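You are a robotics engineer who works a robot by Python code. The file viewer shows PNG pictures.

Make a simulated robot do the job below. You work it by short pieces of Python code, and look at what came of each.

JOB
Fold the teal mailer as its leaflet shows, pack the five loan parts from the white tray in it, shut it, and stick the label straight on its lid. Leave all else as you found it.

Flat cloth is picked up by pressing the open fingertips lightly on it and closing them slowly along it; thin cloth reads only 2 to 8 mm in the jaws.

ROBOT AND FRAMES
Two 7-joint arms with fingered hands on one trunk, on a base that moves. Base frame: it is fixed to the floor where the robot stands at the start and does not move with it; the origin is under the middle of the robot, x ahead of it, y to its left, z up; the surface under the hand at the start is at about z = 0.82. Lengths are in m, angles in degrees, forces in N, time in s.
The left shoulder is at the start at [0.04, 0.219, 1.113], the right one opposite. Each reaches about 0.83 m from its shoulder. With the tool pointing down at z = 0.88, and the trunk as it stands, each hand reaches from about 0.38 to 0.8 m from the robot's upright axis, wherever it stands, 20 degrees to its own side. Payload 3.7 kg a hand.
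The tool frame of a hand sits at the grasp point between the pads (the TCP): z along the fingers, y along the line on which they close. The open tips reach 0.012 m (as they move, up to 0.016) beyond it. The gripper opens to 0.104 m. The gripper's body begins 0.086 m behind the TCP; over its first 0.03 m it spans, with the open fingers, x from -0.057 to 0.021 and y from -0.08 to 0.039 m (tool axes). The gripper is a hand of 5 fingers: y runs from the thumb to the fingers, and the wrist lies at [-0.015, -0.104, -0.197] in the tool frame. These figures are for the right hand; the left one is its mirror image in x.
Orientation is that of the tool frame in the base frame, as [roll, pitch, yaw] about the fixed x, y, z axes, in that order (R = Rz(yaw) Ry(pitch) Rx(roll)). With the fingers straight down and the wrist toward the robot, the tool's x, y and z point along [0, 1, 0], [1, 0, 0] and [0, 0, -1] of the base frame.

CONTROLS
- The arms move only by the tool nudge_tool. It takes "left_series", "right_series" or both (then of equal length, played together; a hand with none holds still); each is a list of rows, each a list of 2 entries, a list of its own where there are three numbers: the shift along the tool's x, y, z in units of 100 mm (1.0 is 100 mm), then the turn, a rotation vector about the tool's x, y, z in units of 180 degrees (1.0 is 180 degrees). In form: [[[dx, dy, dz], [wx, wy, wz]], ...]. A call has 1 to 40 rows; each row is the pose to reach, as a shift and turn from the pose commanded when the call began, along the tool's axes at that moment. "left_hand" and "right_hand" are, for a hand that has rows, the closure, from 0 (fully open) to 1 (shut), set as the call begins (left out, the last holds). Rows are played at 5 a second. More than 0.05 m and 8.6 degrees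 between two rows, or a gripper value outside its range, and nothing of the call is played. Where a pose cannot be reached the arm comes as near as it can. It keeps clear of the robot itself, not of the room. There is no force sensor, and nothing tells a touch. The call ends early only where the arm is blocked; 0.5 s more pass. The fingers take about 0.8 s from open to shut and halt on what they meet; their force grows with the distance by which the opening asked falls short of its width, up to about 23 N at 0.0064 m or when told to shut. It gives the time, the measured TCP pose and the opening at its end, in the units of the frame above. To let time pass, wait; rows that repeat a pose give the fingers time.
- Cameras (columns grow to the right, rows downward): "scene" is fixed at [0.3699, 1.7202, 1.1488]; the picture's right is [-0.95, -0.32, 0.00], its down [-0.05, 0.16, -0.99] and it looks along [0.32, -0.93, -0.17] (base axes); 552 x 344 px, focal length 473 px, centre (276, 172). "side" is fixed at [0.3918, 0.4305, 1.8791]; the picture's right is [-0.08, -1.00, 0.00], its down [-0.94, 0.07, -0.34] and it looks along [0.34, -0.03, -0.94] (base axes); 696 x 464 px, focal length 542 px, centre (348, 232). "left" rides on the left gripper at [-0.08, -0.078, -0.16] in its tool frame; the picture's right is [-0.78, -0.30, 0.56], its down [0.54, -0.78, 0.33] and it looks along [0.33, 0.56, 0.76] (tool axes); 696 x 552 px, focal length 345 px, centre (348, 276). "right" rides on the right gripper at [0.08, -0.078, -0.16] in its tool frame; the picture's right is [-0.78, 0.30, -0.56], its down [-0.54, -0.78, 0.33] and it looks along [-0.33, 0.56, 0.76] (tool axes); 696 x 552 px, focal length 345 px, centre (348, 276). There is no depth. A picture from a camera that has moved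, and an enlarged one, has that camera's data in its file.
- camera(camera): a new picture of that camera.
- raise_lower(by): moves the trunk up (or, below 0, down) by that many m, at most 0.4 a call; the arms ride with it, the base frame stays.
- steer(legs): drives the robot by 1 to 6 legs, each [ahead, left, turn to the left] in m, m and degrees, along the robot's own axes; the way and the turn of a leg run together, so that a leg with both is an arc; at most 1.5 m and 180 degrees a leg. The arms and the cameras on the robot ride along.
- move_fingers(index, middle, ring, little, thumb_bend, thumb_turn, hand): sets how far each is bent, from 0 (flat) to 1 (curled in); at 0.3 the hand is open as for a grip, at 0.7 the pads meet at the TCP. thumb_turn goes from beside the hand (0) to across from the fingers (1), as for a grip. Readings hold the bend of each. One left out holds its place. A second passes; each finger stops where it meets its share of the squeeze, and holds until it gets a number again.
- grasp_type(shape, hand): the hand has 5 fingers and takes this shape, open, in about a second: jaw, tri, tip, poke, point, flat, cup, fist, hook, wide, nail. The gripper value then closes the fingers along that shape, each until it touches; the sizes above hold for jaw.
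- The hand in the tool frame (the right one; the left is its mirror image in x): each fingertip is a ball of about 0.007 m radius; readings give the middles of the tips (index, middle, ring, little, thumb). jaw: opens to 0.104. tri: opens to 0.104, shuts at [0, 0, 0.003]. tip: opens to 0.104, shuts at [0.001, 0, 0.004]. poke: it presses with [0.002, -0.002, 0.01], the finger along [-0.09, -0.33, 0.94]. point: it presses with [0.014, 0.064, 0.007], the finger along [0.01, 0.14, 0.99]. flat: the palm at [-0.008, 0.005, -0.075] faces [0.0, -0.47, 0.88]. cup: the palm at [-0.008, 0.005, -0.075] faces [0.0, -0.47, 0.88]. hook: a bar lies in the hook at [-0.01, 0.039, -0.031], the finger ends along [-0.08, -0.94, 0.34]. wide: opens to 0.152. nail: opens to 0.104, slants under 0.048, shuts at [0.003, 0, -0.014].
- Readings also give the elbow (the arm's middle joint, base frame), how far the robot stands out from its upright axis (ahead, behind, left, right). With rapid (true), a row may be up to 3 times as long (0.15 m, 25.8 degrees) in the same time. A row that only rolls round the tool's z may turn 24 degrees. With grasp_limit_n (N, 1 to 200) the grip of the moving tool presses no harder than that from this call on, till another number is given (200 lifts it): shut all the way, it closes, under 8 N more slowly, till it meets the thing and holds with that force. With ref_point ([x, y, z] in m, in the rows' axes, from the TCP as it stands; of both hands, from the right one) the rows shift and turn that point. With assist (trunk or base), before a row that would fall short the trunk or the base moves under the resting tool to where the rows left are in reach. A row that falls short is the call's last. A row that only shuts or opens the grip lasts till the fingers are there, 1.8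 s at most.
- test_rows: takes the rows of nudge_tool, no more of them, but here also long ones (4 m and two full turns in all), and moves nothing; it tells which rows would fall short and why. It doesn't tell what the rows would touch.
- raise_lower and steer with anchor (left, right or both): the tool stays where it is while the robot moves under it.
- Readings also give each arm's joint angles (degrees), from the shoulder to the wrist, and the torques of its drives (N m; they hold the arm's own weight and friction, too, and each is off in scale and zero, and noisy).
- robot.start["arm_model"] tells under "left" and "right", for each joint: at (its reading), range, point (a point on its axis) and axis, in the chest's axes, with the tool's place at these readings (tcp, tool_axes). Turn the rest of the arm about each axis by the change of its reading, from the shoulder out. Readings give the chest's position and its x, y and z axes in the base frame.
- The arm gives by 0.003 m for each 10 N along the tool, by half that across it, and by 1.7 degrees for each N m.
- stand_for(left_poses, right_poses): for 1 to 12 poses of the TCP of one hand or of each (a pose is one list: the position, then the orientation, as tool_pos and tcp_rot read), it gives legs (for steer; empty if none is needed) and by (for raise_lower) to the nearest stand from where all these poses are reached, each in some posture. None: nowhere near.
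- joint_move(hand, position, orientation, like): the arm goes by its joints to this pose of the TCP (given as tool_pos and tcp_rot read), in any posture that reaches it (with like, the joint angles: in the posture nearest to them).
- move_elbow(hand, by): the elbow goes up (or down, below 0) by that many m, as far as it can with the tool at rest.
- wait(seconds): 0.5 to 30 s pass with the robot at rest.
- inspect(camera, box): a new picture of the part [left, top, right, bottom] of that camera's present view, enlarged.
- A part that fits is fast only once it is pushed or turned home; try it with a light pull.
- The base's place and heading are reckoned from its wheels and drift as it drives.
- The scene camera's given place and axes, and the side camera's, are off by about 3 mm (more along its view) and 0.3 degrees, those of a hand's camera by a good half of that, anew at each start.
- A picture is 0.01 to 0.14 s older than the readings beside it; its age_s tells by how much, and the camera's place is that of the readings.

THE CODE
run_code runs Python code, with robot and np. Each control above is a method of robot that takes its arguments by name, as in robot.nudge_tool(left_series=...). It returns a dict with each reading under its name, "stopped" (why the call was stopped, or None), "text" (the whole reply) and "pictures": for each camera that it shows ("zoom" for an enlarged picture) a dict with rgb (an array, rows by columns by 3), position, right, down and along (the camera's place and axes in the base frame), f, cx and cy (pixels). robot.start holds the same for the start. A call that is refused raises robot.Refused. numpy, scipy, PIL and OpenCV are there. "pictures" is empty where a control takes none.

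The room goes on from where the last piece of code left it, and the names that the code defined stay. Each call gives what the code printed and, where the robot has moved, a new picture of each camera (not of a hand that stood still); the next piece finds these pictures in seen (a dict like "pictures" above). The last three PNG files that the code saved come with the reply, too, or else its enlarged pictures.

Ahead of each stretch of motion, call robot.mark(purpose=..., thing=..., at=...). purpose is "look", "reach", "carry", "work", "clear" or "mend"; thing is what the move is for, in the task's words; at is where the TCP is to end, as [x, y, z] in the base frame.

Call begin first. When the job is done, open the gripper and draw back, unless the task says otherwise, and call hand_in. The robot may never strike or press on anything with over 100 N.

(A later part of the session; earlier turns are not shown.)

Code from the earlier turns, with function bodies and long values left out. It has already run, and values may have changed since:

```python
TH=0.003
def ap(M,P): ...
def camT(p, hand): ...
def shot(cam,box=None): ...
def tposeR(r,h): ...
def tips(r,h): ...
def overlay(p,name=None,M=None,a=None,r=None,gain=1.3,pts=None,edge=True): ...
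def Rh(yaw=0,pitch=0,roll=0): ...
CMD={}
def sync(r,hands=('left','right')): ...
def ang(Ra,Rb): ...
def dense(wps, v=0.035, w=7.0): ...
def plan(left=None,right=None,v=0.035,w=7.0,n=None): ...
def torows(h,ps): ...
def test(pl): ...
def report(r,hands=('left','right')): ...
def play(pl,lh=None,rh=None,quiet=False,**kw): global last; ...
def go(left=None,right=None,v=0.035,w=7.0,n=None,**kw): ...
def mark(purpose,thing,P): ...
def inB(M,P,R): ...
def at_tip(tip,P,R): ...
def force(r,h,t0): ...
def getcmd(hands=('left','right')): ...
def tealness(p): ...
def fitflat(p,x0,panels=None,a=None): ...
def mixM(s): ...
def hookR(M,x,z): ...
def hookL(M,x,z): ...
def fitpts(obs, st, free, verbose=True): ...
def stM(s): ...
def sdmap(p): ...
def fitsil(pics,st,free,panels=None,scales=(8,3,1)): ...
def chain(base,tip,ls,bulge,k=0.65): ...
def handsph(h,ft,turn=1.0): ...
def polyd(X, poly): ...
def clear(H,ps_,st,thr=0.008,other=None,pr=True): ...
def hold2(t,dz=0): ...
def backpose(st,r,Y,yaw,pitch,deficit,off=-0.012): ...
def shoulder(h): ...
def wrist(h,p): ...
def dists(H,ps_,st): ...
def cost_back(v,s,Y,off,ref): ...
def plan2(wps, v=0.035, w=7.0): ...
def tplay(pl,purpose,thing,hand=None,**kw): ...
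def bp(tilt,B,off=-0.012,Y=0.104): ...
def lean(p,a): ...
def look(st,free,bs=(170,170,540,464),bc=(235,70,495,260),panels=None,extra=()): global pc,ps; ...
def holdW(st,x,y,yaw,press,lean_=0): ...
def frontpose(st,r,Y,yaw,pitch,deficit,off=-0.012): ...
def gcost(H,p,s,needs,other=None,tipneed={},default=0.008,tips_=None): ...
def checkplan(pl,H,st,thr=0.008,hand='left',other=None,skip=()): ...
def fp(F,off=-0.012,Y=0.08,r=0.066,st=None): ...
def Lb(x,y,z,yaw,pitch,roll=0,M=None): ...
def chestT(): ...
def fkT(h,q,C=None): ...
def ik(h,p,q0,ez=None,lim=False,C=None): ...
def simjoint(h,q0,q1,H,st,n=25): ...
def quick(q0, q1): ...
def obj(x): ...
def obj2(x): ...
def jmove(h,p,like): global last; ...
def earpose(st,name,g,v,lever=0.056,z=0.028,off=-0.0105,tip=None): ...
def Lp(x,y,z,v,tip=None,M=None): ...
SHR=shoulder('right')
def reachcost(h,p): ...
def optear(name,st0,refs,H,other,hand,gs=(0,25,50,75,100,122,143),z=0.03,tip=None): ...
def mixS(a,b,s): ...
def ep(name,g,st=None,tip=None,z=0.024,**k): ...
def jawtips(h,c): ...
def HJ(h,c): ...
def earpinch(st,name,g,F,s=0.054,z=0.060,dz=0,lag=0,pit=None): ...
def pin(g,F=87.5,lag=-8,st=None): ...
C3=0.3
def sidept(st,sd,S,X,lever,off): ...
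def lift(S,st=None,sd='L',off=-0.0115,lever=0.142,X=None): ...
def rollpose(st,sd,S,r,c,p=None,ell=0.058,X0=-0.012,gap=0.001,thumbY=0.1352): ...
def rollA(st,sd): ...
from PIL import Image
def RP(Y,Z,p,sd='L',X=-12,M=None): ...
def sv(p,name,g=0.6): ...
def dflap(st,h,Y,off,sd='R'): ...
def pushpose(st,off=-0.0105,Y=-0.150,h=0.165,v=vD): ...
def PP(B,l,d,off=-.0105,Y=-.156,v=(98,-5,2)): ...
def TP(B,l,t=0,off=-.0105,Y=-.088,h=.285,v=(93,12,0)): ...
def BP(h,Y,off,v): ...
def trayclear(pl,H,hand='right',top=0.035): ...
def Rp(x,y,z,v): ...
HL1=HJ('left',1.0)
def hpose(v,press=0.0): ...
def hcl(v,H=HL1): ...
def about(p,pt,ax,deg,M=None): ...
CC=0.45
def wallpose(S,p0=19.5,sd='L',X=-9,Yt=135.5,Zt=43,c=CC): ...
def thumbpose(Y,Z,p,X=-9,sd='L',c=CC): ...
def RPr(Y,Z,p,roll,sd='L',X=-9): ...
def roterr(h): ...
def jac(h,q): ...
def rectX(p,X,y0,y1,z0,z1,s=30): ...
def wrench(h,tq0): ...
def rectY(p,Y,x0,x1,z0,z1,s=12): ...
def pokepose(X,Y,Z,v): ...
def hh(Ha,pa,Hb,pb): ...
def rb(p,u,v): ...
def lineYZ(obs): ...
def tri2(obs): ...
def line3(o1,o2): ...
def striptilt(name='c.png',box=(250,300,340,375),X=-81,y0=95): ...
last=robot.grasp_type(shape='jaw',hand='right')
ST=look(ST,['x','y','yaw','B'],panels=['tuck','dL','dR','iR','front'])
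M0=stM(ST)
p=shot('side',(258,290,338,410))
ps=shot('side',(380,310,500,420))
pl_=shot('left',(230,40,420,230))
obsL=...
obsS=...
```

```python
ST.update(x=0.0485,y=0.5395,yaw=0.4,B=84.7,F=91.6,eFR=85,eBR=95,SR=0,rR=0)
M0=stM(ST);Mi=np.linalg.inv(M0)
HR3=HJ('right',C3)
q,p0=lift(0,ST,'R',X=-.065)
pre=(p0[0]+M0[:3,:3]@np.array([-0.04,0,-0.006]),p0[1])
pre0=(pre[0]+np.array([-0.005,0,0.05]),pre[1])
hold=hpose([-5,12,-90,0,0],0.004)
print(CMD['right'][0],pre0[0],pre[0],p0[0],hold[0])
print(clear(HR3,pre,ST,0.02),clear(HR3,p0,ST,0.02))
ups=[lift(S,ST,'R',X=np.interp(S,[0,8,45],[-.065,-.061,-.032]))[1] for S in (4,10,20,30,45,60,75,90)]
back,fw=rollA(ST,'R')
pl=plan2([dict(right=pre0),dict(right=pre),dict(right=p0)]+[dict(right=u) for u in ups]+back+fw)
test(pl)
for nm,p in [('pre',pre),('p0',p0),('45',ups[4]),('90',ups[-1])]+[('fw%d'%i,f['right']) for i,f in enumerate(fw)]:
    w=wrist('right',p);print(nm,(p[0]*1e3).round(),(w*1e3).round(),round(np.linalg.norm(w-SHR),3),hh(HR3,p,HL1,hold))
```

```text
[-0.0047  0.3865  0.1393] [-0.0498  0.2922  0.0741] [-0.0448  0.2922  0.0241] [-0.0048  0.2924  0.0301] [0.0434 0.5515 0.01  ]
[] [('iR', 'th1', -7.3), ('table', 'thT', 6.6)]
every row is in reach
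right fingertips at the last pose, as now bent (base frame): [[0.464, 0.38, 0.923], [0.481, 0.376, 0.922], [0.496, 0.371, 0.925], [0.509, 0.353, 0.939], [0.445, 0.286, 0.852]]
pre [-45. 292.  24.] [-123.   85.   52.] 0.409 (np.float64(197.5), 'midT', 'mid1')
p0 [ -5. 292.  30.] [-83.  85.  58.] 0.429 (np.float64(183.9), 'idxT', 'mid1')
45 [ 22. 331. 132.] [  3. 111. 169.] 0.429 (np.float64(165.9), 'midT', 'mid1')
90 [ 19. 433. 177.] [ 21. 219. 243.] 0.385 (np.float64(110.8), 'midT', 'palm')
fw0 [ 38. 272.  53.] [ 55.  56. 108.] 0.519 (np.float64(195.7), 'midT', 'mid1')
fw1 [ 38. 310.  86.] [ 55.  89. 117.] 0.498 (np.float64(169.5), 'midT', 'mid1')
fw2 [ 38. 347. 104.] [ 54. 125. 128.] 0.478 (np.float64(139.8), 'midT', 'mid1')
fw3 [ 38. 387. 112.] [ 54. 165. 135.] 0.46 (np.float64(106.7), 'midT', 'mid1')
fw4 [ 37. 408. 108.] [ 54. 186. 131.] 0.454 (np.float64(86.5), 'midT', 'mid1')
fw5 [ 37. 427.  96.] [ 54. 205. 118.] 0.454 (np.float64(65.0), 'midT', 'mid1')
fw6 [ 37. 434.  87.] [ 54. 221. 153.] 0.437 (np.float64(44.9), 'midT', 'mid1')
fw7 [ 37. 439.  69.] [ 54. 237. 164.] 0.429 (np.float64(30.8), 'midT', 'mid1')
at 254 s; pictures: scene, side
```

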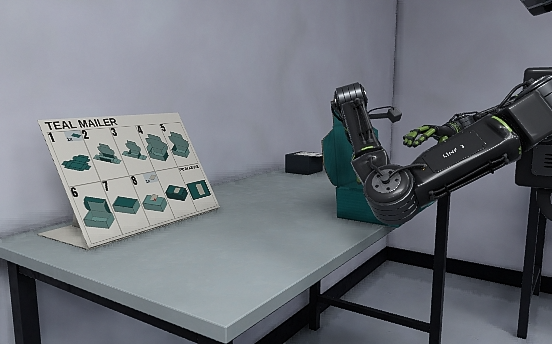

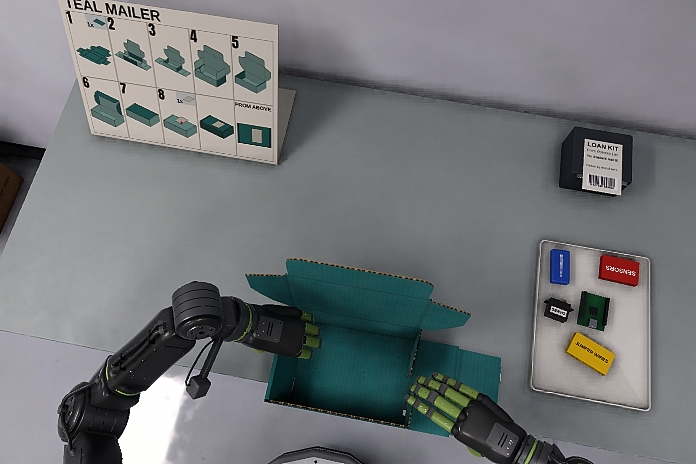

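```python
for dz in (0,-.004,-.008,-.012,-.016):
    print(dz,clear(HR3,(p0[0]+[0,0,dz],p0[1]),ST,0.012))
print(trayclear(pl,HR3))
for S in (4,10,20,30,45,60,75,90):
    q,u=lift(S,ST,'R',X=np.interp(S,[0,8,45],[-.065,-.061,-.032]));print(S,clear(HR3,u,q,0.012))
low=(p0[0]+[0,0,-.010],p0[1]);pre=(low[0]+M0[:3,:3]@np.array([-0.035,-0.005,0]),p0[1]);pre0=(pre[0]+np.array([-0.002,0.02,0.055]),pre[1])
L1=(hold[0]+[0.005,0.03,0.085],hold[1]);L2=(hold[0]+[0,0,0.025],hold[1])
pl=plan2([dict(right=pre0,left=L1),dict(right=pre,left=L2),dict(right=low,left=hold,v=.018)])
checkplan(pl,HR3,ST,0.008,'right',HL1);checkplan(pl,HL1,ST,0.008,'left');checkplan(pl,HJ('left',.5),ST,0.008,'left')
print([(p[0]*1e3).round().tolist() for p in pl['left']])
```

```text
0 [('iR', 'th1', -7.3), ('table', 'thT', 6.6)]
-0.004 [('iR', 'th2', -5.0), ('table', 'thT', 6.6)]
-0.008 [('iR', 'th2', -1.2), ('table', 'thT', 6.6)]
-0.012 [('iR', 'th1', 1.4), ('table', 'thT', 6.6)]
-0.016 [('iR', 'th1', 3.4), ('table', 'thT', 6.6)]
20.9
4 [('iR', 'th1', -6.2), ('table', 'thT', 4.7)]
10 [('iR', 'th2', -4.1), ('table', 'thT', 10.7)]
20 [('iR', 'th1', -0.9)]
30 [('iR', 'thT', 0.5)]
45 [('iR', 'thT', 0.5)]
60 [('iR', 'thT', 0.5)]
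75 [('iR', 'thT', 0.5)]
90 [('iR', 'thT', 0.5)]
right (7, [('iR', 'th2', 0.7), ('table', 'thT', 6.6)])
right rows 8
left (6, [('floor', 'idxT', -0.3), ('table', 'idxT', 2.7)])
left (7, [('floor', 'idxT', -4.0), ('table', 'idxT', -1.0)])
left rows 8
left (6, [('floor', 'midT', -0.6), ('table', 'midT', 2.4)])
left (7, [('floor', 'midT', -4.2), ('table', 'midT', -1.2)])
left rows 8
[[58.0, 633.0, 110.0], [54.0, 612.0, 107.0], [50.0, 592.0, 100.0], [47.0, 574.0, 87.0], [44.0, 555.0, 51.0], [43.0, 551.0, 27.0], [43.0, 551.0, 14.0], [43.0, 551.0, 10.0]]
at 254 s; pictures: none, as the robot has not moved
```

```python
low=(p0[0]+[0,0,-.012],p0[1]);pre=(low[0]+M0[:3,:3]@np.array([-0.03,-0.005,0]),p0[1]);pre0=(pre[0]+np.array([-0.002,0.02,0.055]),pre[1])
pl=plan2([dict(right=pre0,left=L1),dict(right=pre,left=L2),dict(right=low,left=hold,v=.016)])
tqL=np.array(last['left_joint torques'])
r=tplay(pl,'reach','right side flap of the mailer','right',lh=1.0,grasp_limit_n=200)
print(last['left_joint torques'])
```

```text
left TCP [ 44.  550.8  13.9] err [ 0.6 -0.6  3.9] rot err 0.2 gap 0.0 q [45.1, 20.0, -44.5, 100.4, 69.5, -85.9, -32.1] elbow [-114.  862.   90.]
right TCP [ -4.4 290.4  16.9] err [ 0.4 -2.1 -1.2] rot err 0.3 gap 0.0979 q [77.2, 77.8, -126.1, 96.5, 29.8, 61.3, 30.6] elbow [-267.   18.  266.]
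[9.11, 1.69, 2.64, 3.31, 0.19, 0.32, -0.34]
at 257 s; pictures: scene, right, left, side
```

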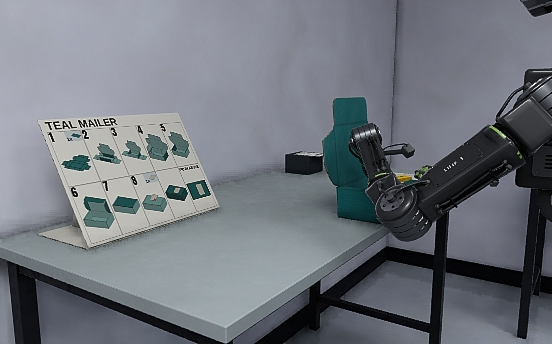

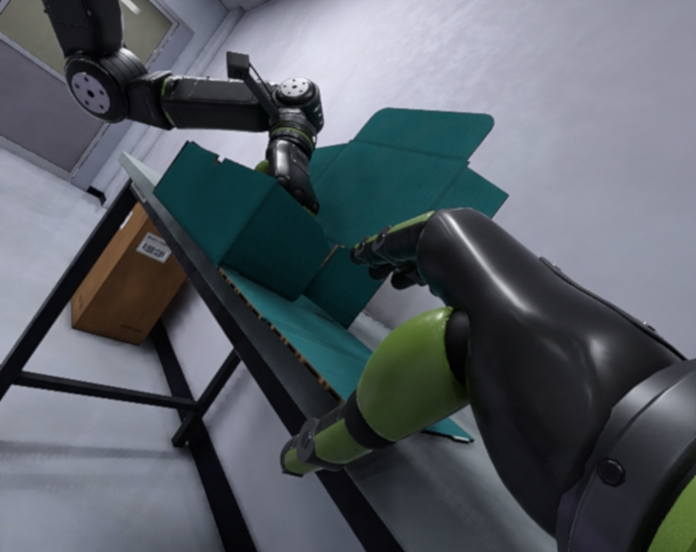

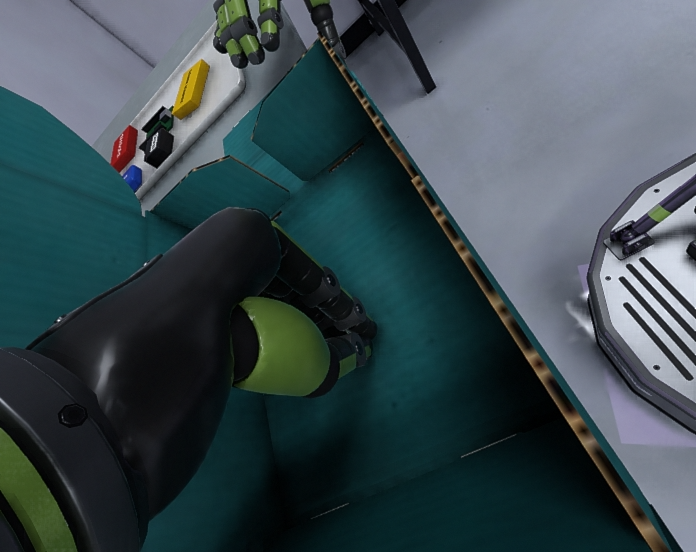

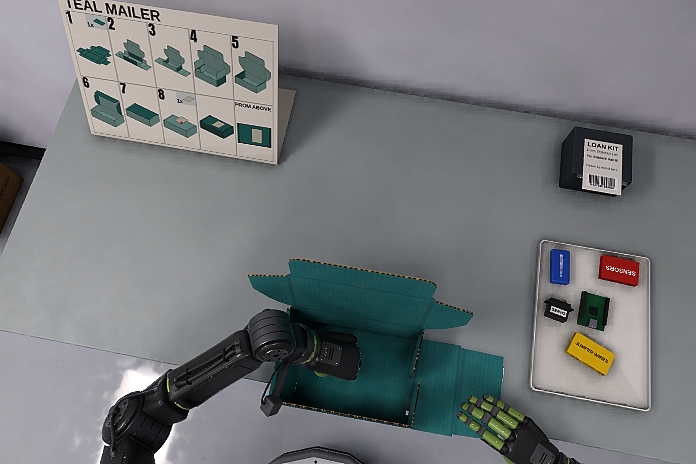

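```python
s=look(ST,['x','y','yaw','B'],panels=['tuck','dL','dR','iR','front'])
print(s)
```

```text
{'x': 0.0508, 'y': 0.5353, 'yaw': 0.8, 'B': 84.6} inliers 139
{'x': np.float64(0.050774227316670834), 'y': np.float64(0.5352878379147508), 'yaw': np.float64(0.7766564266959272), 'tilt': 0, 'B': np.float64(84.60645284660882), 'lid': 0, 'F': 91.6, 'eFL': 90, 'eBL': 90, 'SL': 89, 'rL': 180, 'eFR': 85, 'eBR': 95, 'dR': 0, 'tuck': 0, 'SR': 0, 'rR': 0}
at 257 s; pictures: a.png, b.png
```

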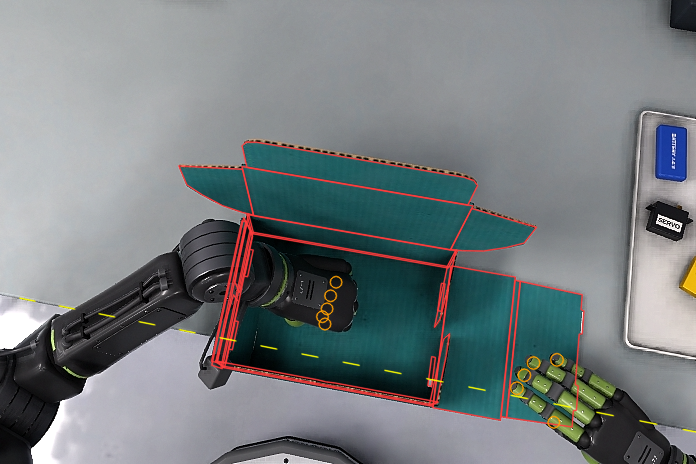

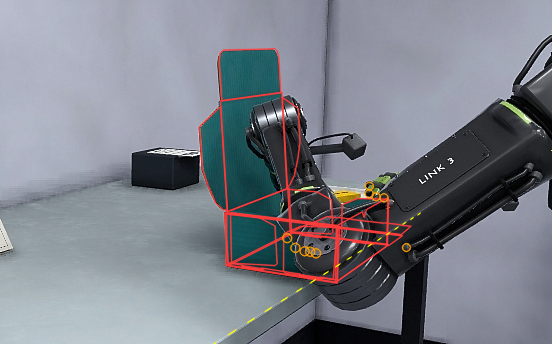

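```python
ST.update(x=0.0503,y=0.5353,yaw=0.7);M0=stM(ST);Mi=np.linalg.inv(M0)
ups=[lift(S,ST,'R',X=np.interp(S,[0,8,45],[-.067,-.063,-.032]))[1] for S in (0,4,10,20,30,45,60,75,90)]
pl=plan2([dict(right=u,v=(.02 if i<3 else .03)) for i,u in enumerate(ups)])
checkplan(pl,HR3,ST,0.004,'right',HL1,skip=('iR',))
r=tplay(pl,'work','right side wall of the mailer','right')
```

```text
right rows 10
right TCP [ 23.2 428.9 177.5] err [1.5 0.1 0.1] rot err 0.4 gap 0.1001 q [103.4, 65.7, -116.9, 108.7, 4.5, 45.3, 75.8] elbow [-201.   46.  324.]
at 260 s; pictures: scene, right, side
```

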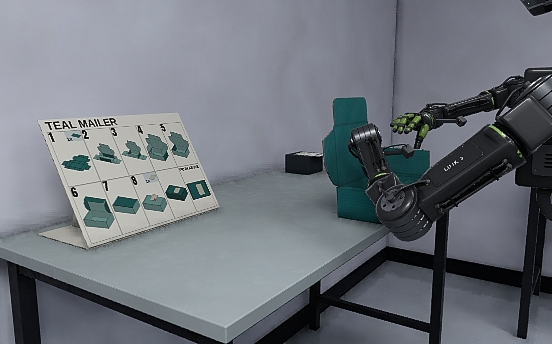

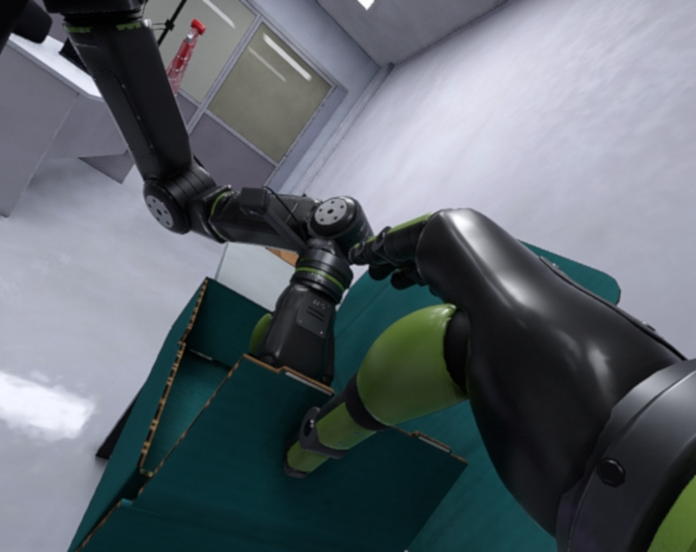

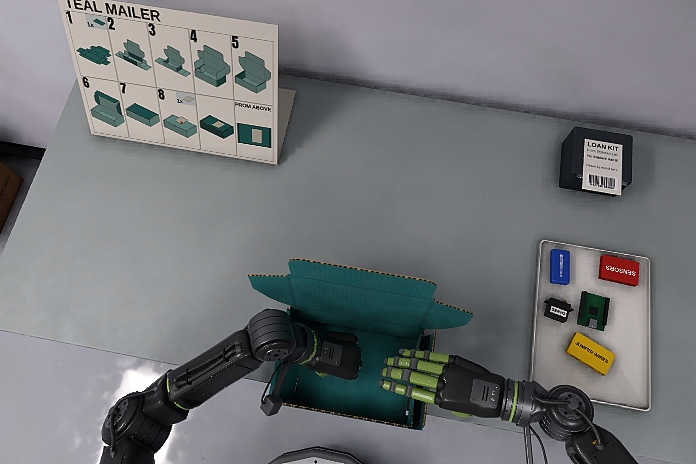

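```python
pl_=shot('left',(100,0,420,250));s=dict(ST);s.update(SR=85,rR=10);sv(pl_,'a.png',.6);overlay(pl_,'b.png',M0,s,last)
pr_=shot('right');overlay(pr_,'c.png',M0,s,last)
```

```text
at 260 s; pictures: a.png, b.png, c.png
```

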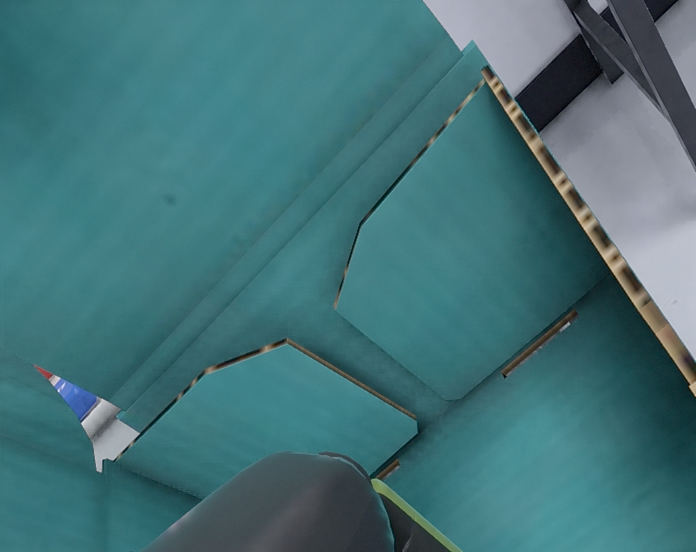

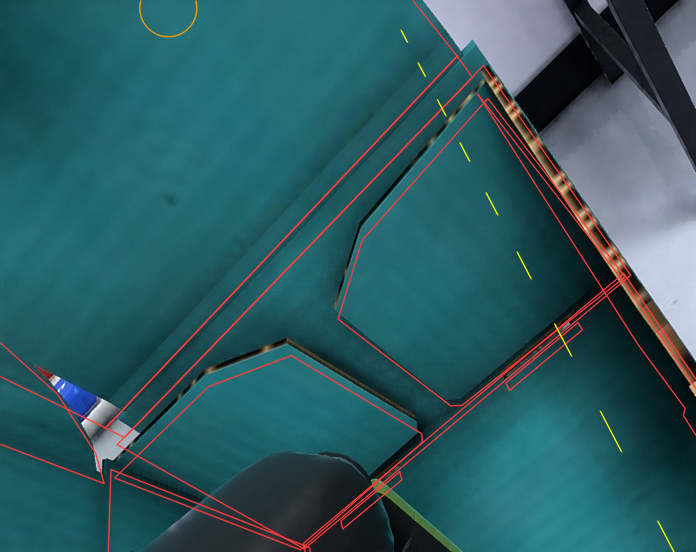

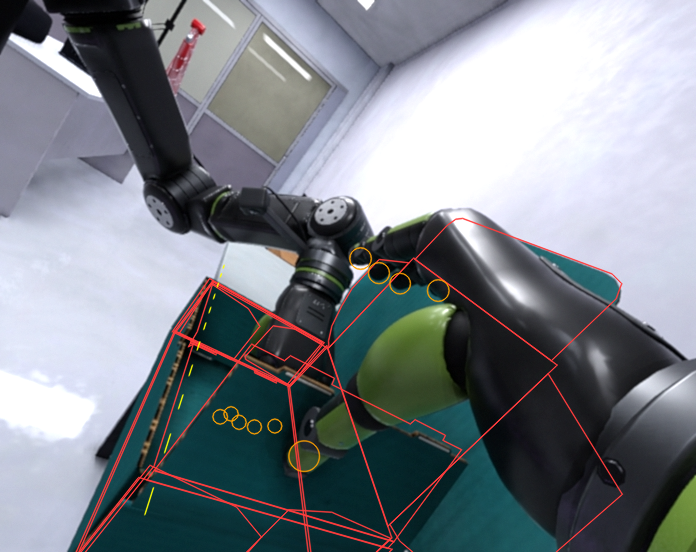

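```python
back,fw=rollA(ST,'R')
pl=plan2(back[:3])
s=dict(ST);s.update(SR=40,rR=3)
checkplan(pl,HR3,s,0.006,'right',HL1,skip=('iR',));print(trayclear(pl,HR3))
print(clear(HR3,back[3]['right'],s,0.012),[clear(HR3,f['right'],dict(s,SR=S,rR=r_),0.008) for f,(S,r_) in zip(fw,[(45,3),(60,8),(75,8),(90,10)])])
r=tplay(pl,'reach','right inner wall of the mailer','right')
s=look(s,['SR','rR'],panels=['iR'])
```

```text
right rows 7
54.6
[] [[('iR', 'mid2', 1.0)], [('iR', 'mid2', 1.0)], [('iR', 'midT', 1.0)], [('iR', 'midT', 1.0)]]
right TCP [ 32.4 233.6 108.3] err [ 2.6 -0.2 -0.9] rot err 0.3 gap 0.1041 q [90.6, 70.8, -117.0, 74.2, 2.6, 84.9, 65.1] elbow [-226.   36.  292.]
{'SR': 48.7, 'rR': 0.0} inliers 68
at 262 s; pictures: scene, right, side, a.png, b.png
```

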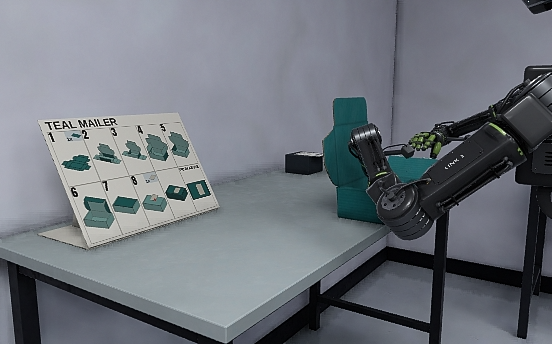

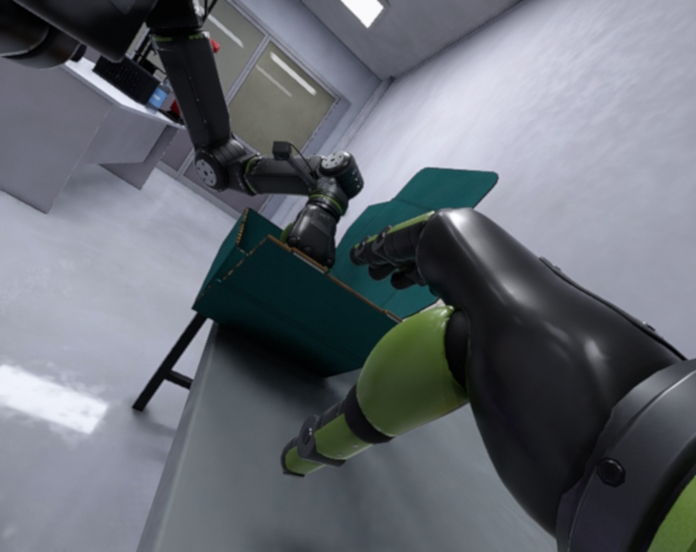

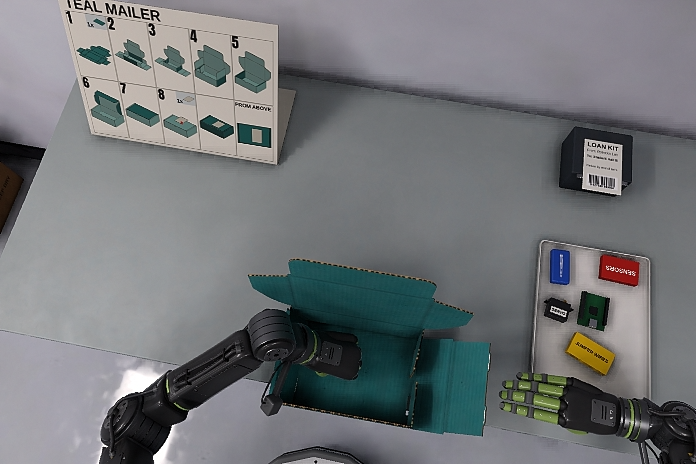

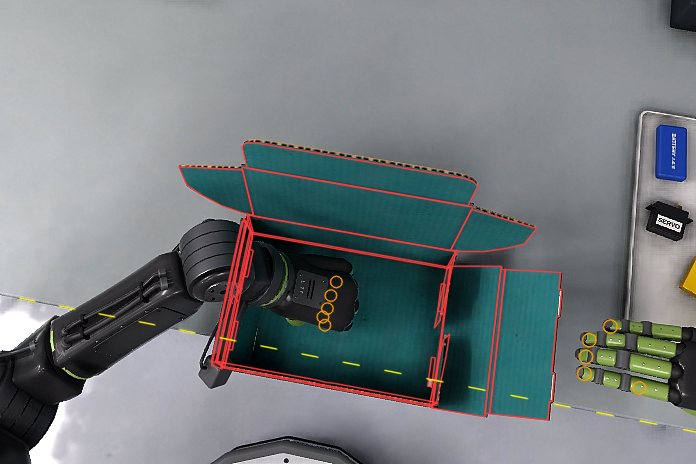

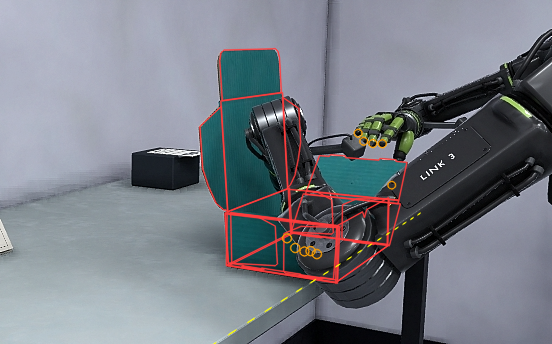

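```python
T3=jawtips('right',C3)
w0=dict(right=at_tip(T3[1],ap(M0,[-.004,-.256,.101]),M0[:3,:3]@Rh(90,47)))
fw2=[dict(right=rollpose(ST,'R',S,r_,.3,p,ell)[1],v=v) for S,r_,p,ell,v in[(49,0,49,.050,.025),(62,8,54,.053,.025),(76,10,56,.056,.025),(90,12,56,.058,.022),(90,30,56,.058,.018),(90,50,None,.058,.016),(90,70,None,.058,.014)]]
pl=plan2([w0]+fw2)
checkplan(pl,HR3,dict(ST,SR=49),0.006,'right',HL1,skip=('iR','SR','stR'));print(trayclear(pl,HR3))
tqR=np.array(last['right_joint torques'])
r=tplay(pl,'work','right inner wall of the mailer','right')
pl_=shot('left',(100,0,420,250));s=dict(ST);s.update(SR=90,rR=70);sv(pl_,'a.png',.6)
pr_=shot('right');overlay(pr_,'b.png',M0,s,last)
ps=shot('side',(330,290,500,440));overlay(ps,'c.png',M0,s,last)
```

```text
right (10, [('eFR', 'thT', -3.6)])
right (11, [('eFR', 'thT', -4.5)])
right (12, [('eFR', 'thT', -3.3)])
right rows 13
22.4
right TCP [ 41.2 431.1  87.1] err [1.6 1.2 0.6] rot err 0.2 gap 0.1042 q [90.3, 56.4, -118.7, 95.0, 9.4, 53.0, 60.4] elbow [-158.   74.  296.]
at 265 s; pictures: scene, right, side, a.png, b.png, c.png
```

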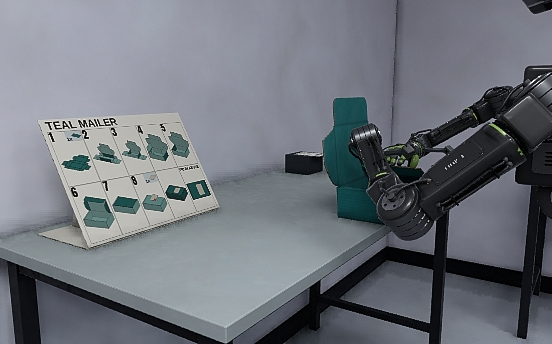

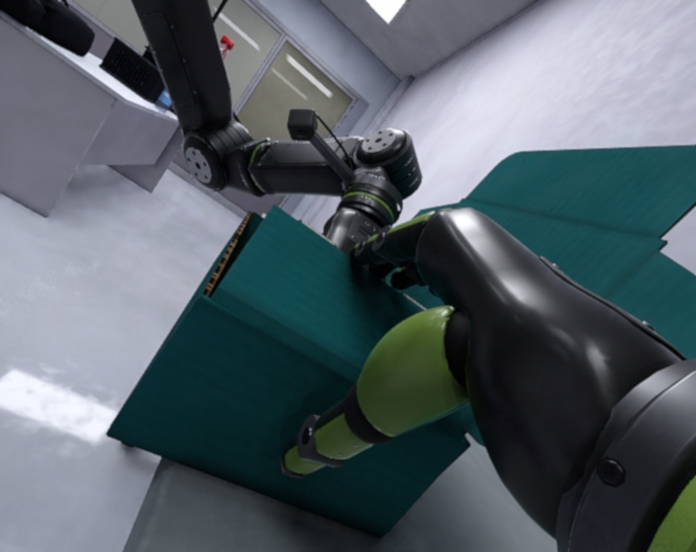

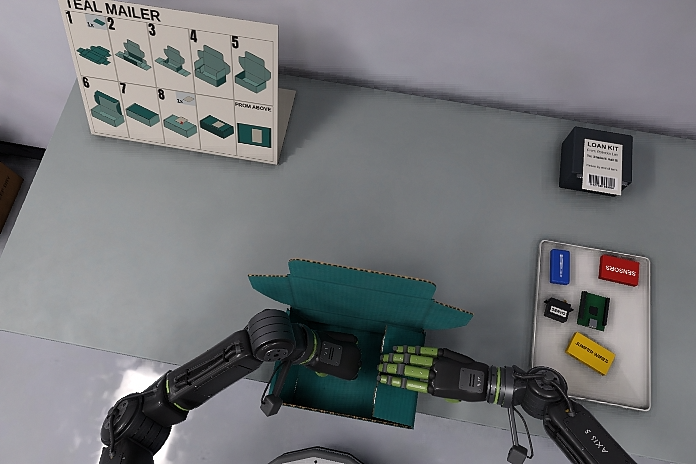

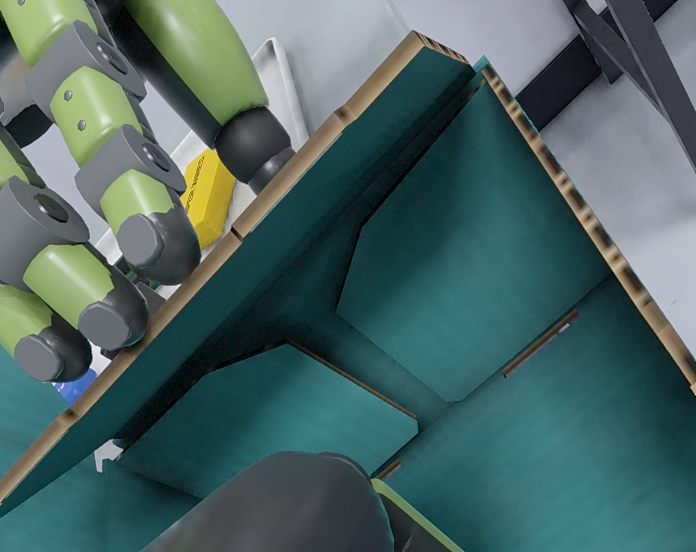

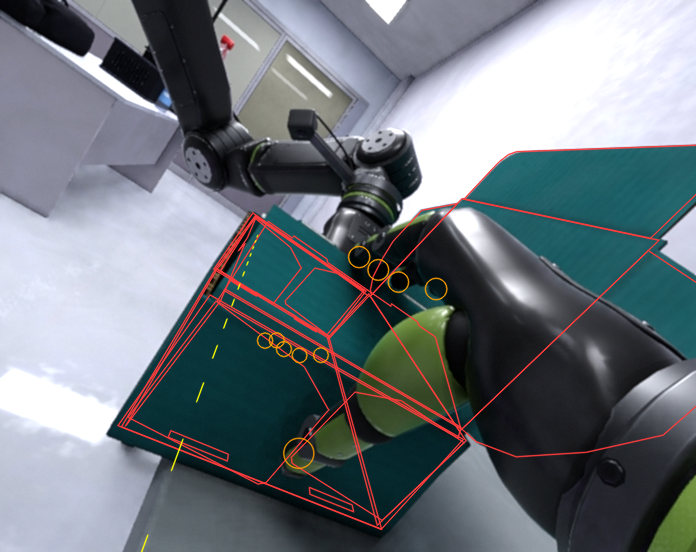

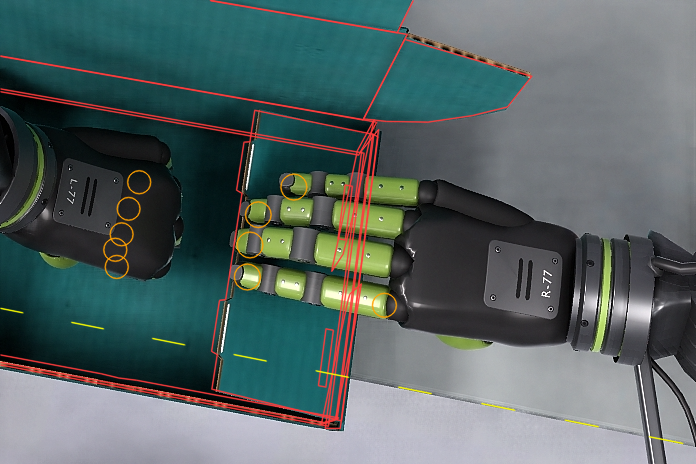

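```python
for c in (.3,.4,.5,.6,.7):
  for r_ in (80,92,105,120,135,150,165,180):
    try:
        q,p,pp,th,mi=rollpose(ST,'R',90,r_,c,None,.058)
        print(c,r_,'TCP',(ap(Mi,p[0])*1e3).round(),'pitch %.0f'%pp,'thumb',th.round(),'mid',mi.round(),hh(HJ('right',c),p,HL1,CMD['left']),[x for x in clear(HJ('right',c),p,q,0.003) if x[0] not in('iR','eFR','eBR')])
    except Exception as e: print(c,r_,e)
```

```text
0.3 80 TCP [ -12. -103.   77.] pitch 40 thumb [ -12. -135.   45.] mid [ -1. -66. 102.] (np.float64(40.6), 'midT', 'mid1') [('SR', 'thT', -0.3)]
0.3 92 TCP [ -12. -101.   66.] pitch 37 thumb [ -12. -135.   37.] mid [ -1. -63.  89.] (np.float64(34.7), 'midT', 'mid1') [('SR', 'thT', -0.3)]
0.3 105 TCP [ -12. -100.   53.] pitch 36 thumb [ -12. -135.   24.] mid [ -1. -62.  76.] (np.float64(31.1), 'midT', 'mid1') [('SR', 'thT', -0.3)]
0.3 120 TCP [ -12. -102.   36.] pitch 39 thumb [ -12. -135.    5.] mid [ -1. -65.  60.] (np.float64(30.4), 'midT', 'mid1') [('floor', 'thT', 2.4), ('SR', 'thT', -0.3), ('table', 'thT', -0.2)]
0.3 135 f(a) and f(b) must have different signs
0.3 150 f(a) and f(b) must have different signs
0.3 165 f(a) and f(b) must have different signs
0.3 180 f(a) and f(b) must have different signs
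0.4 80 TCP [ -12. -102.   86.] pitch 30 thumb [ -12. -135.   63.] mid [ -1. -66. 102.] (np.float64(40.6), 'midT', 'mid1') [('SR', 'thT', -0.3)]
0.4 92 TCP [ -12. -100.   77.] pitch 25 thumb [ -12. -135.   58.] mid [ -1. -63.  89.] (np.float64(32.9), 'mid2', 'mid1') [('SR', 'thT', -0.3)]
0.4 105 TCP [ -12. -100.   64.] pitch 23 thumb [ -12. -135.   45.] mid [ -1. -62.  76.] (np.float64(27.1), 'mid2', 'mid1') [('SR', 'thT', -0.3)]
0.4 120 TCP [ -12. -102.   45.] pitch 29 thumb [ -12. -135.   24.] mid [ -1. -65.  60.] (np.float64(28.4), 'mid2', 'mid1') [('SR', 'thT', -0.3)]
0.4 135 f(a) and f(b) must have different signs
0.4 150 f(a) and f(b) must have different signs
0.4 165 f(a) and f(b) must have different signs
0.4 180 f(a) and f(b) must have different signs
0.5 80 TCP [ -12. -100.  106.] pitch 0 thumb [ -12. -135.  103.] mid [ -1. -66. 102.] (np.float64(32.6), 'mid2', 'mid1') []
0.5 92 TCP [-12. -97.  94.] pitch 0 thumb [ -12. -131.   91.] mid [ -1. -63.  89.] (np.float64(23.2), 'mid2', 'mid1') []
0.5 105 TCP [-12. -96.  80.] pitch 0 thumb [ -12. -131.   77.] mid [ -1. -62.  76.] (np.float64(18.0), 'mid2', 'mid1') [('SR', 'thT', -4.9), ('stR', 'thT', -3.9)]
0.5 120 TCP [-12. -99.  64.] pitch 0 thumb [ -12. -134.   61.] mid [ -1. -65.  60.] (np.float64(16.2), 'mid2', 'mid1') [('SR', 'thT', -1.9)]
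0.5 135 TCP [ -12. -105.   36.] pitch 23 thumb [ -12. -135.   20.] mid [ -1. -72.  46.] (np.float64(28.9), 'mid2', 'mid1') [('SR', 'thT', -0.3)]
0.5 150 f(a) and f(b) must have different signs
0.5 165 f(a) and f(b) must have different signs
0.5 180 f(a) and f(b) must have different signs
0.6 80 TCP [-12. -95. 106.] pitch 0 thumb [ -12. -124.  103.] mid [ -1. -66. 102.] (np.float64(31.2), 'mid2', 'mid1') []
0.6 92 TCP [-12. -91.  94.] pitch 0 thumb [ -12. -121.   91.] mid [ -1. -63.  89.] (np.float64(22.0), 'mid2', 'mid1') [('stR', 'thT', -0.2)]
0.6 105 TCP [-12. -91.  80.] pitch 0 thumb [ -12. -120.   77.] mid [ -1. -62.  76.] (np.float64(16.1), 'mid2', 'mid1') [('SR', 'thT', -3.4), ('stR', 'thT', -5.3)]
0.6 120 TCP [-12. -94.  64.] pitch 0 thumb [ -12. -123.   61.] mid [ -1. -65.  60.] (np.float64(13.2), 'mid1', 'mid1') [('SR', 'th2', -6.9), ('stR', 'th2', -2.9)]
0.6 135 TCP [ -12. -100.   50.] pitch 0 thumb [ -12. -130.   47.] mid [ -1. -72.  46.] (np.float64(16.1), 'mid1', 'mid1') [('SR', 'thT', -5.7)]
0.6 150 f(a) and f(b) must have different signs
0.6 165 f(a) and f(b) must have different signs
0.6 180 f(a) and f(b) must have different signs
0.7 80 TCP [-12. -89. 106.] pitch 0 thumb [ -12. -113.  103.] mid [ -1. -66. 102.] (np.float64(30.1), 'mid2', 'mid1') []
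0.7 92 TCP [-12. -86.  94.] pitch 0 thumb [ -12. -110.   91.] mid [ -1. -63.  89.] (np.float64(20.9), 'mid2', 'mid1') []
0.7 105 TCP [-12. -85.  80.] pitch 0 thumb [ -12. -109.   77.] mid [ -1. -62.  76.] (np.float64(14.5), 'mid2', 'mid1') [('stR', 'th2', -0.0)]
0.7 120 TCP [-12. -88.  64.] pitch 0 thumb [ -12. -112.   61.] mid [ -1. -65.  60.] (np.float64(10.4), 'mid1', 'mid1') [('SR', 'th1', -3.7), ('stR', 'th1', -6.5)]
0.7 135 TCP [-12. -95.  50.] pitch 0 thumb [ -12. -119.   47.] mid [ -1. -72.  46.] (np.float64(13.4), 'mid1', 'mid1') [('SR', 'th2', -8.0), ('stR', 'th1', -3.2)]
0.7 150 f(a) and f(b) must have different signs
0.7 165 f(a) and f(b) must have different signs
0.7 180 f(a) and f(b) must have different signs
at 265 s; pictures: none, as the robot has not moved
```

```python
p=shot('right',(180,265,250,325));sv(p,'a.png',.45)
im=rectX(p,-79,-140,-100,62,100,s=16);im=((im/255.)**.45*255).astype(np.uint8);Image.fromarray(im).save('b.png')
p=shot('left',(300,10,345,55));sv(p,'c.png',.5)
```

```text
at 265 s; pictures: a.png, b.png, c.png
```

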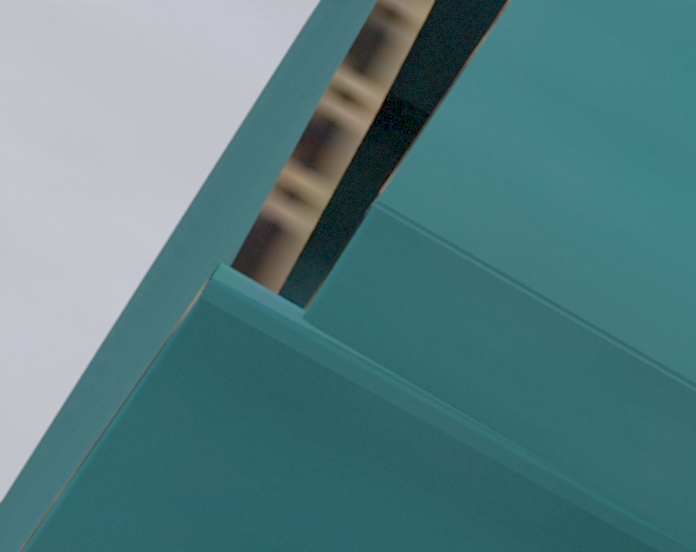

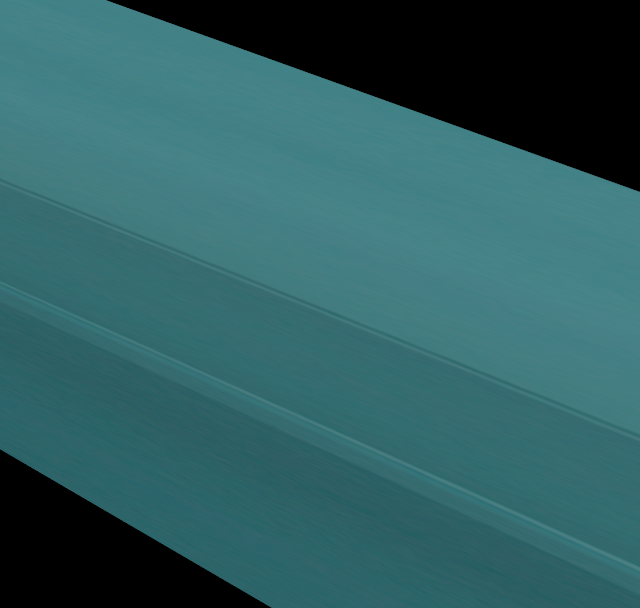

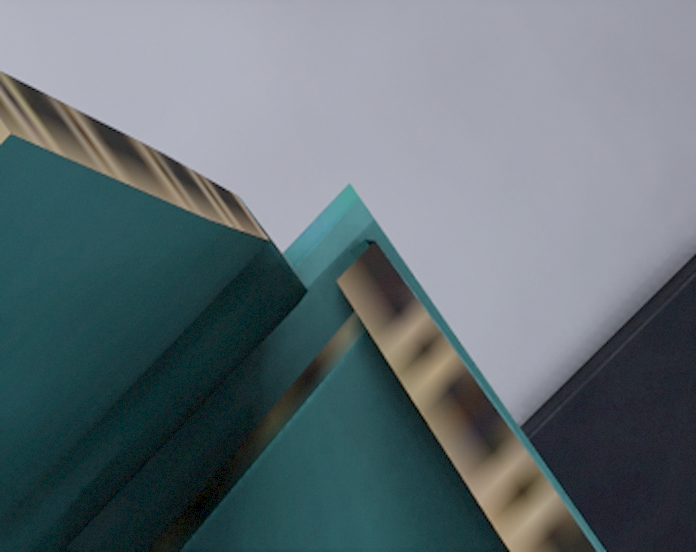

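```python
pl=plan2([dict(right=rollpose(ST,'R',90,r_,.3,None,.058)[1],v=.012) for r_ in (82,94)])
r=tplay(pl,'work','right inner wall of the mailer','right',quiet=True)
pl=plan2([dict(right=RP(101,63,25,'R'),v=.01,w=5),dict(right=RP(104,57,12,'R'),v=.01,w=5)])
r=tplay(pl,'work','right inner wall of the mailer','right',rh=1.0,grasp_limit_n=7)
print(last['right_bend'],(ap(Mi,tips(last,'right'))*1e3).round(1))
pl_=shot('left',(100,0,420,250));sv(pl_,'a.png',.6)
s=look(dict(ST,SR=90,rR=120),['x','y','yaw','B'],panels=['tuck','dL','dR','front'])
```

```text
right TCP [ 40.8 432.9  61.6] err [1.2 1.7 1.6] rot err 0.3 gap 0.0725 q [109.6, 47.6, -130.3, 104.1, -24.6, 36.1, 98.1] elbow [-129.  106.  368.]
[0.36, 0.36, 0.42, 0.48, 0.48, 1.0] [[ -16.6  -51.1   67. ]
 [   1.3  -51.3   66.1]
 [  16.6  -59.3   67.6]
 [  31.   -69.    75.7]
 [ -10.6 -134.8   48.6]]
{'x': 0.0491, 'y': 0.5351, 'yaw': 0.8, 'B': 84.7} inliers 107
at 268 s; pictures: scene, right, side, a.png, b.png
```

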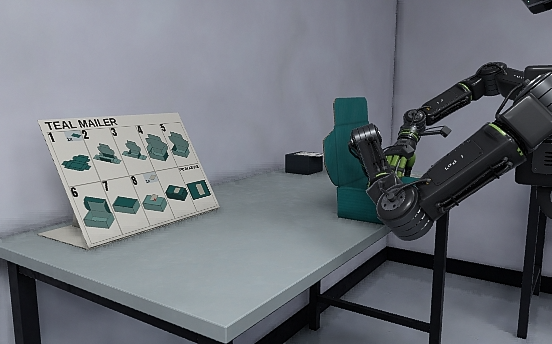

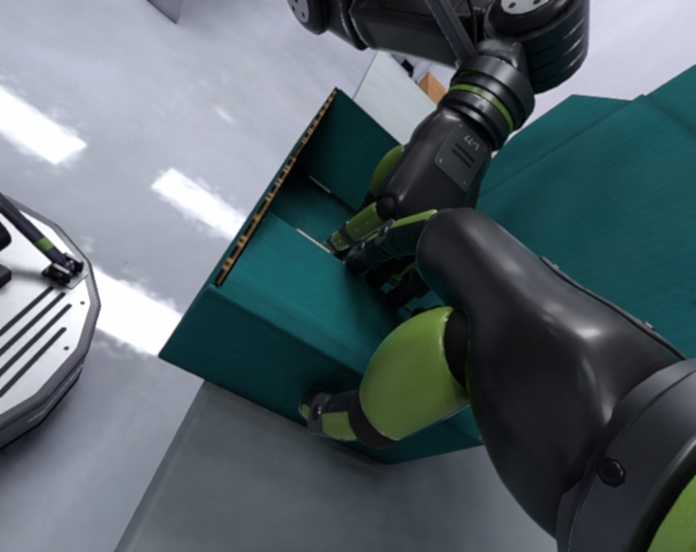

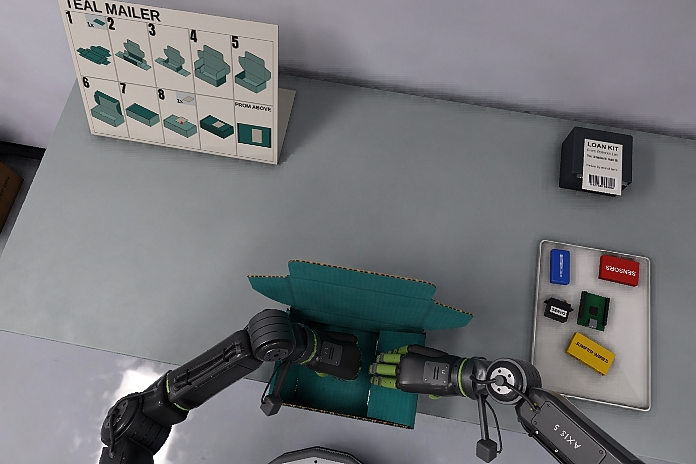

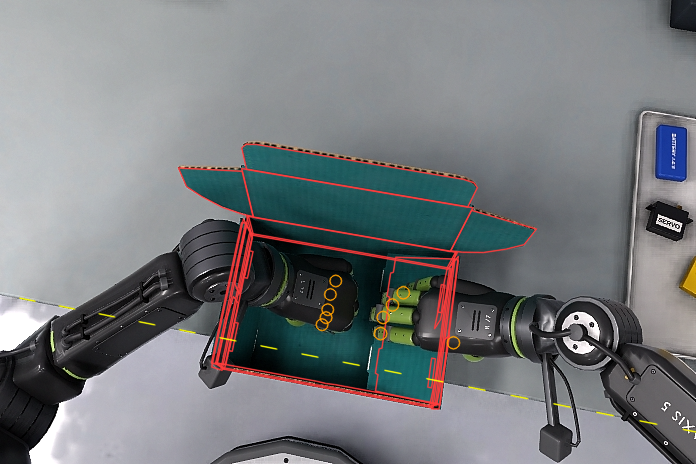

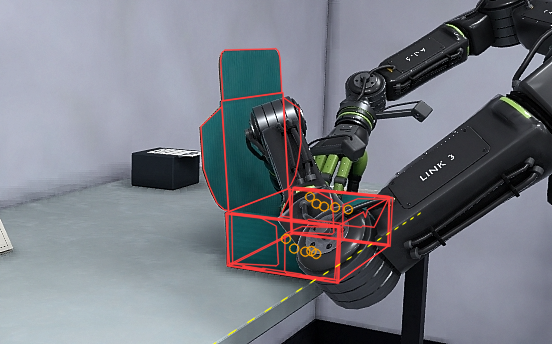

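```python
pl_=shot('left',(100,0,420,250));sv(pl_,'a.png',.6)
p=shot('right',(190,190,440,390));sv(p,'b.png',.5)
print(last['right_joint torques'],tqR)
```

```text
[12.42, -0.88, 5.18, -2.14, 0.55, 0.24, -0.16] [10.62 -0.16  6.21 -1.92  1.16  0.49 -0.1 ]
at 268 s; pictures: a.png, b.png
```

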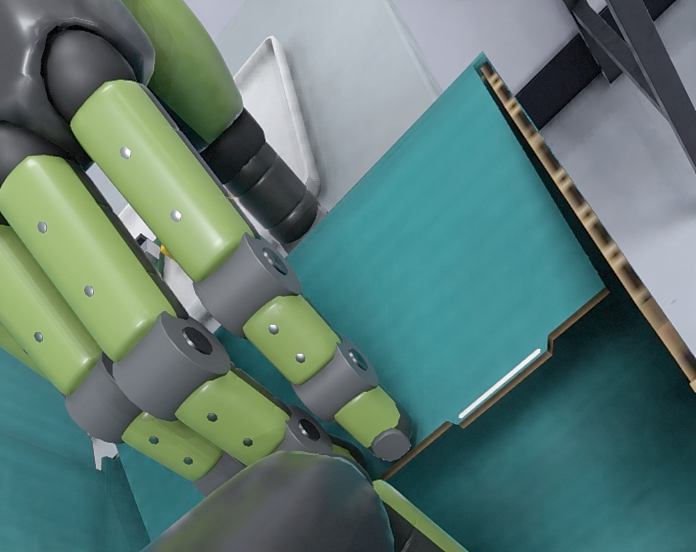

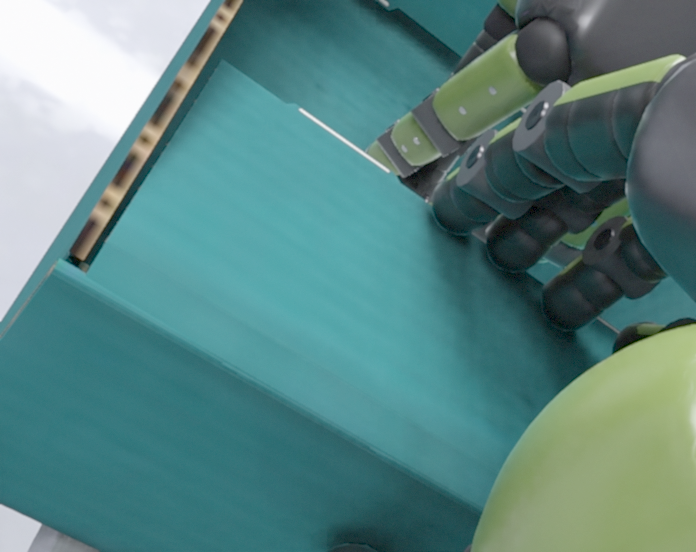

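```python
ST.update(x=0.0497,y=0.5352,yaw=0.75);M0=stM(ST);Mi=np.linalg.inv(M0)
p=thumbpose(134.5,49,16,X=-12,sd='R',c=.64);print((ap(Mi,p[0])*1e3).round(1))
pl=plan2([dict(right=p,n=3)])
r=tplay(pl,'work','right inner wall of the mailer','right',rh=0.64,grasp_limit_n=16)
def fb(h='right'): print(last[h+'_bend'],(ap(Mi,tips(last,h))*1e3).round(1).tolist(),last[h+'_joint torques'])
fb()
pl_=shot('left',(100,0,420,250));sv(pl_,'a.png',.6)
p=shot('right',(180,230,430,430));sv(p,'b.png',.5)
```

```text
[ -12.  -109.2   59.4]
right TCP [ 39.3 425.   62.6] err [ 0.1 -0.8  0.2] rot err 0.5 gap 0.0466 q [106.5, 51.0, -127.6, 103.1, -22.4, 38.2, 93.9] elbow [-140.   93.  353.]
[0.49, 0.48, 0.49, 0.49, 0.58, 1.0] [[-17.5, -76.0, 64.8], [-2.1, -74.2, 67.1], [15.2, -76.5, 69.9], [32.2, -77.7, 80.7], [-12.8, -130.6, 51.2]] [12.94, -3.11, 8.19, -1.18, 1.38, -0.16, -0.12]
at 270 s; pictures: scene, right, side, a.png, b.png
```

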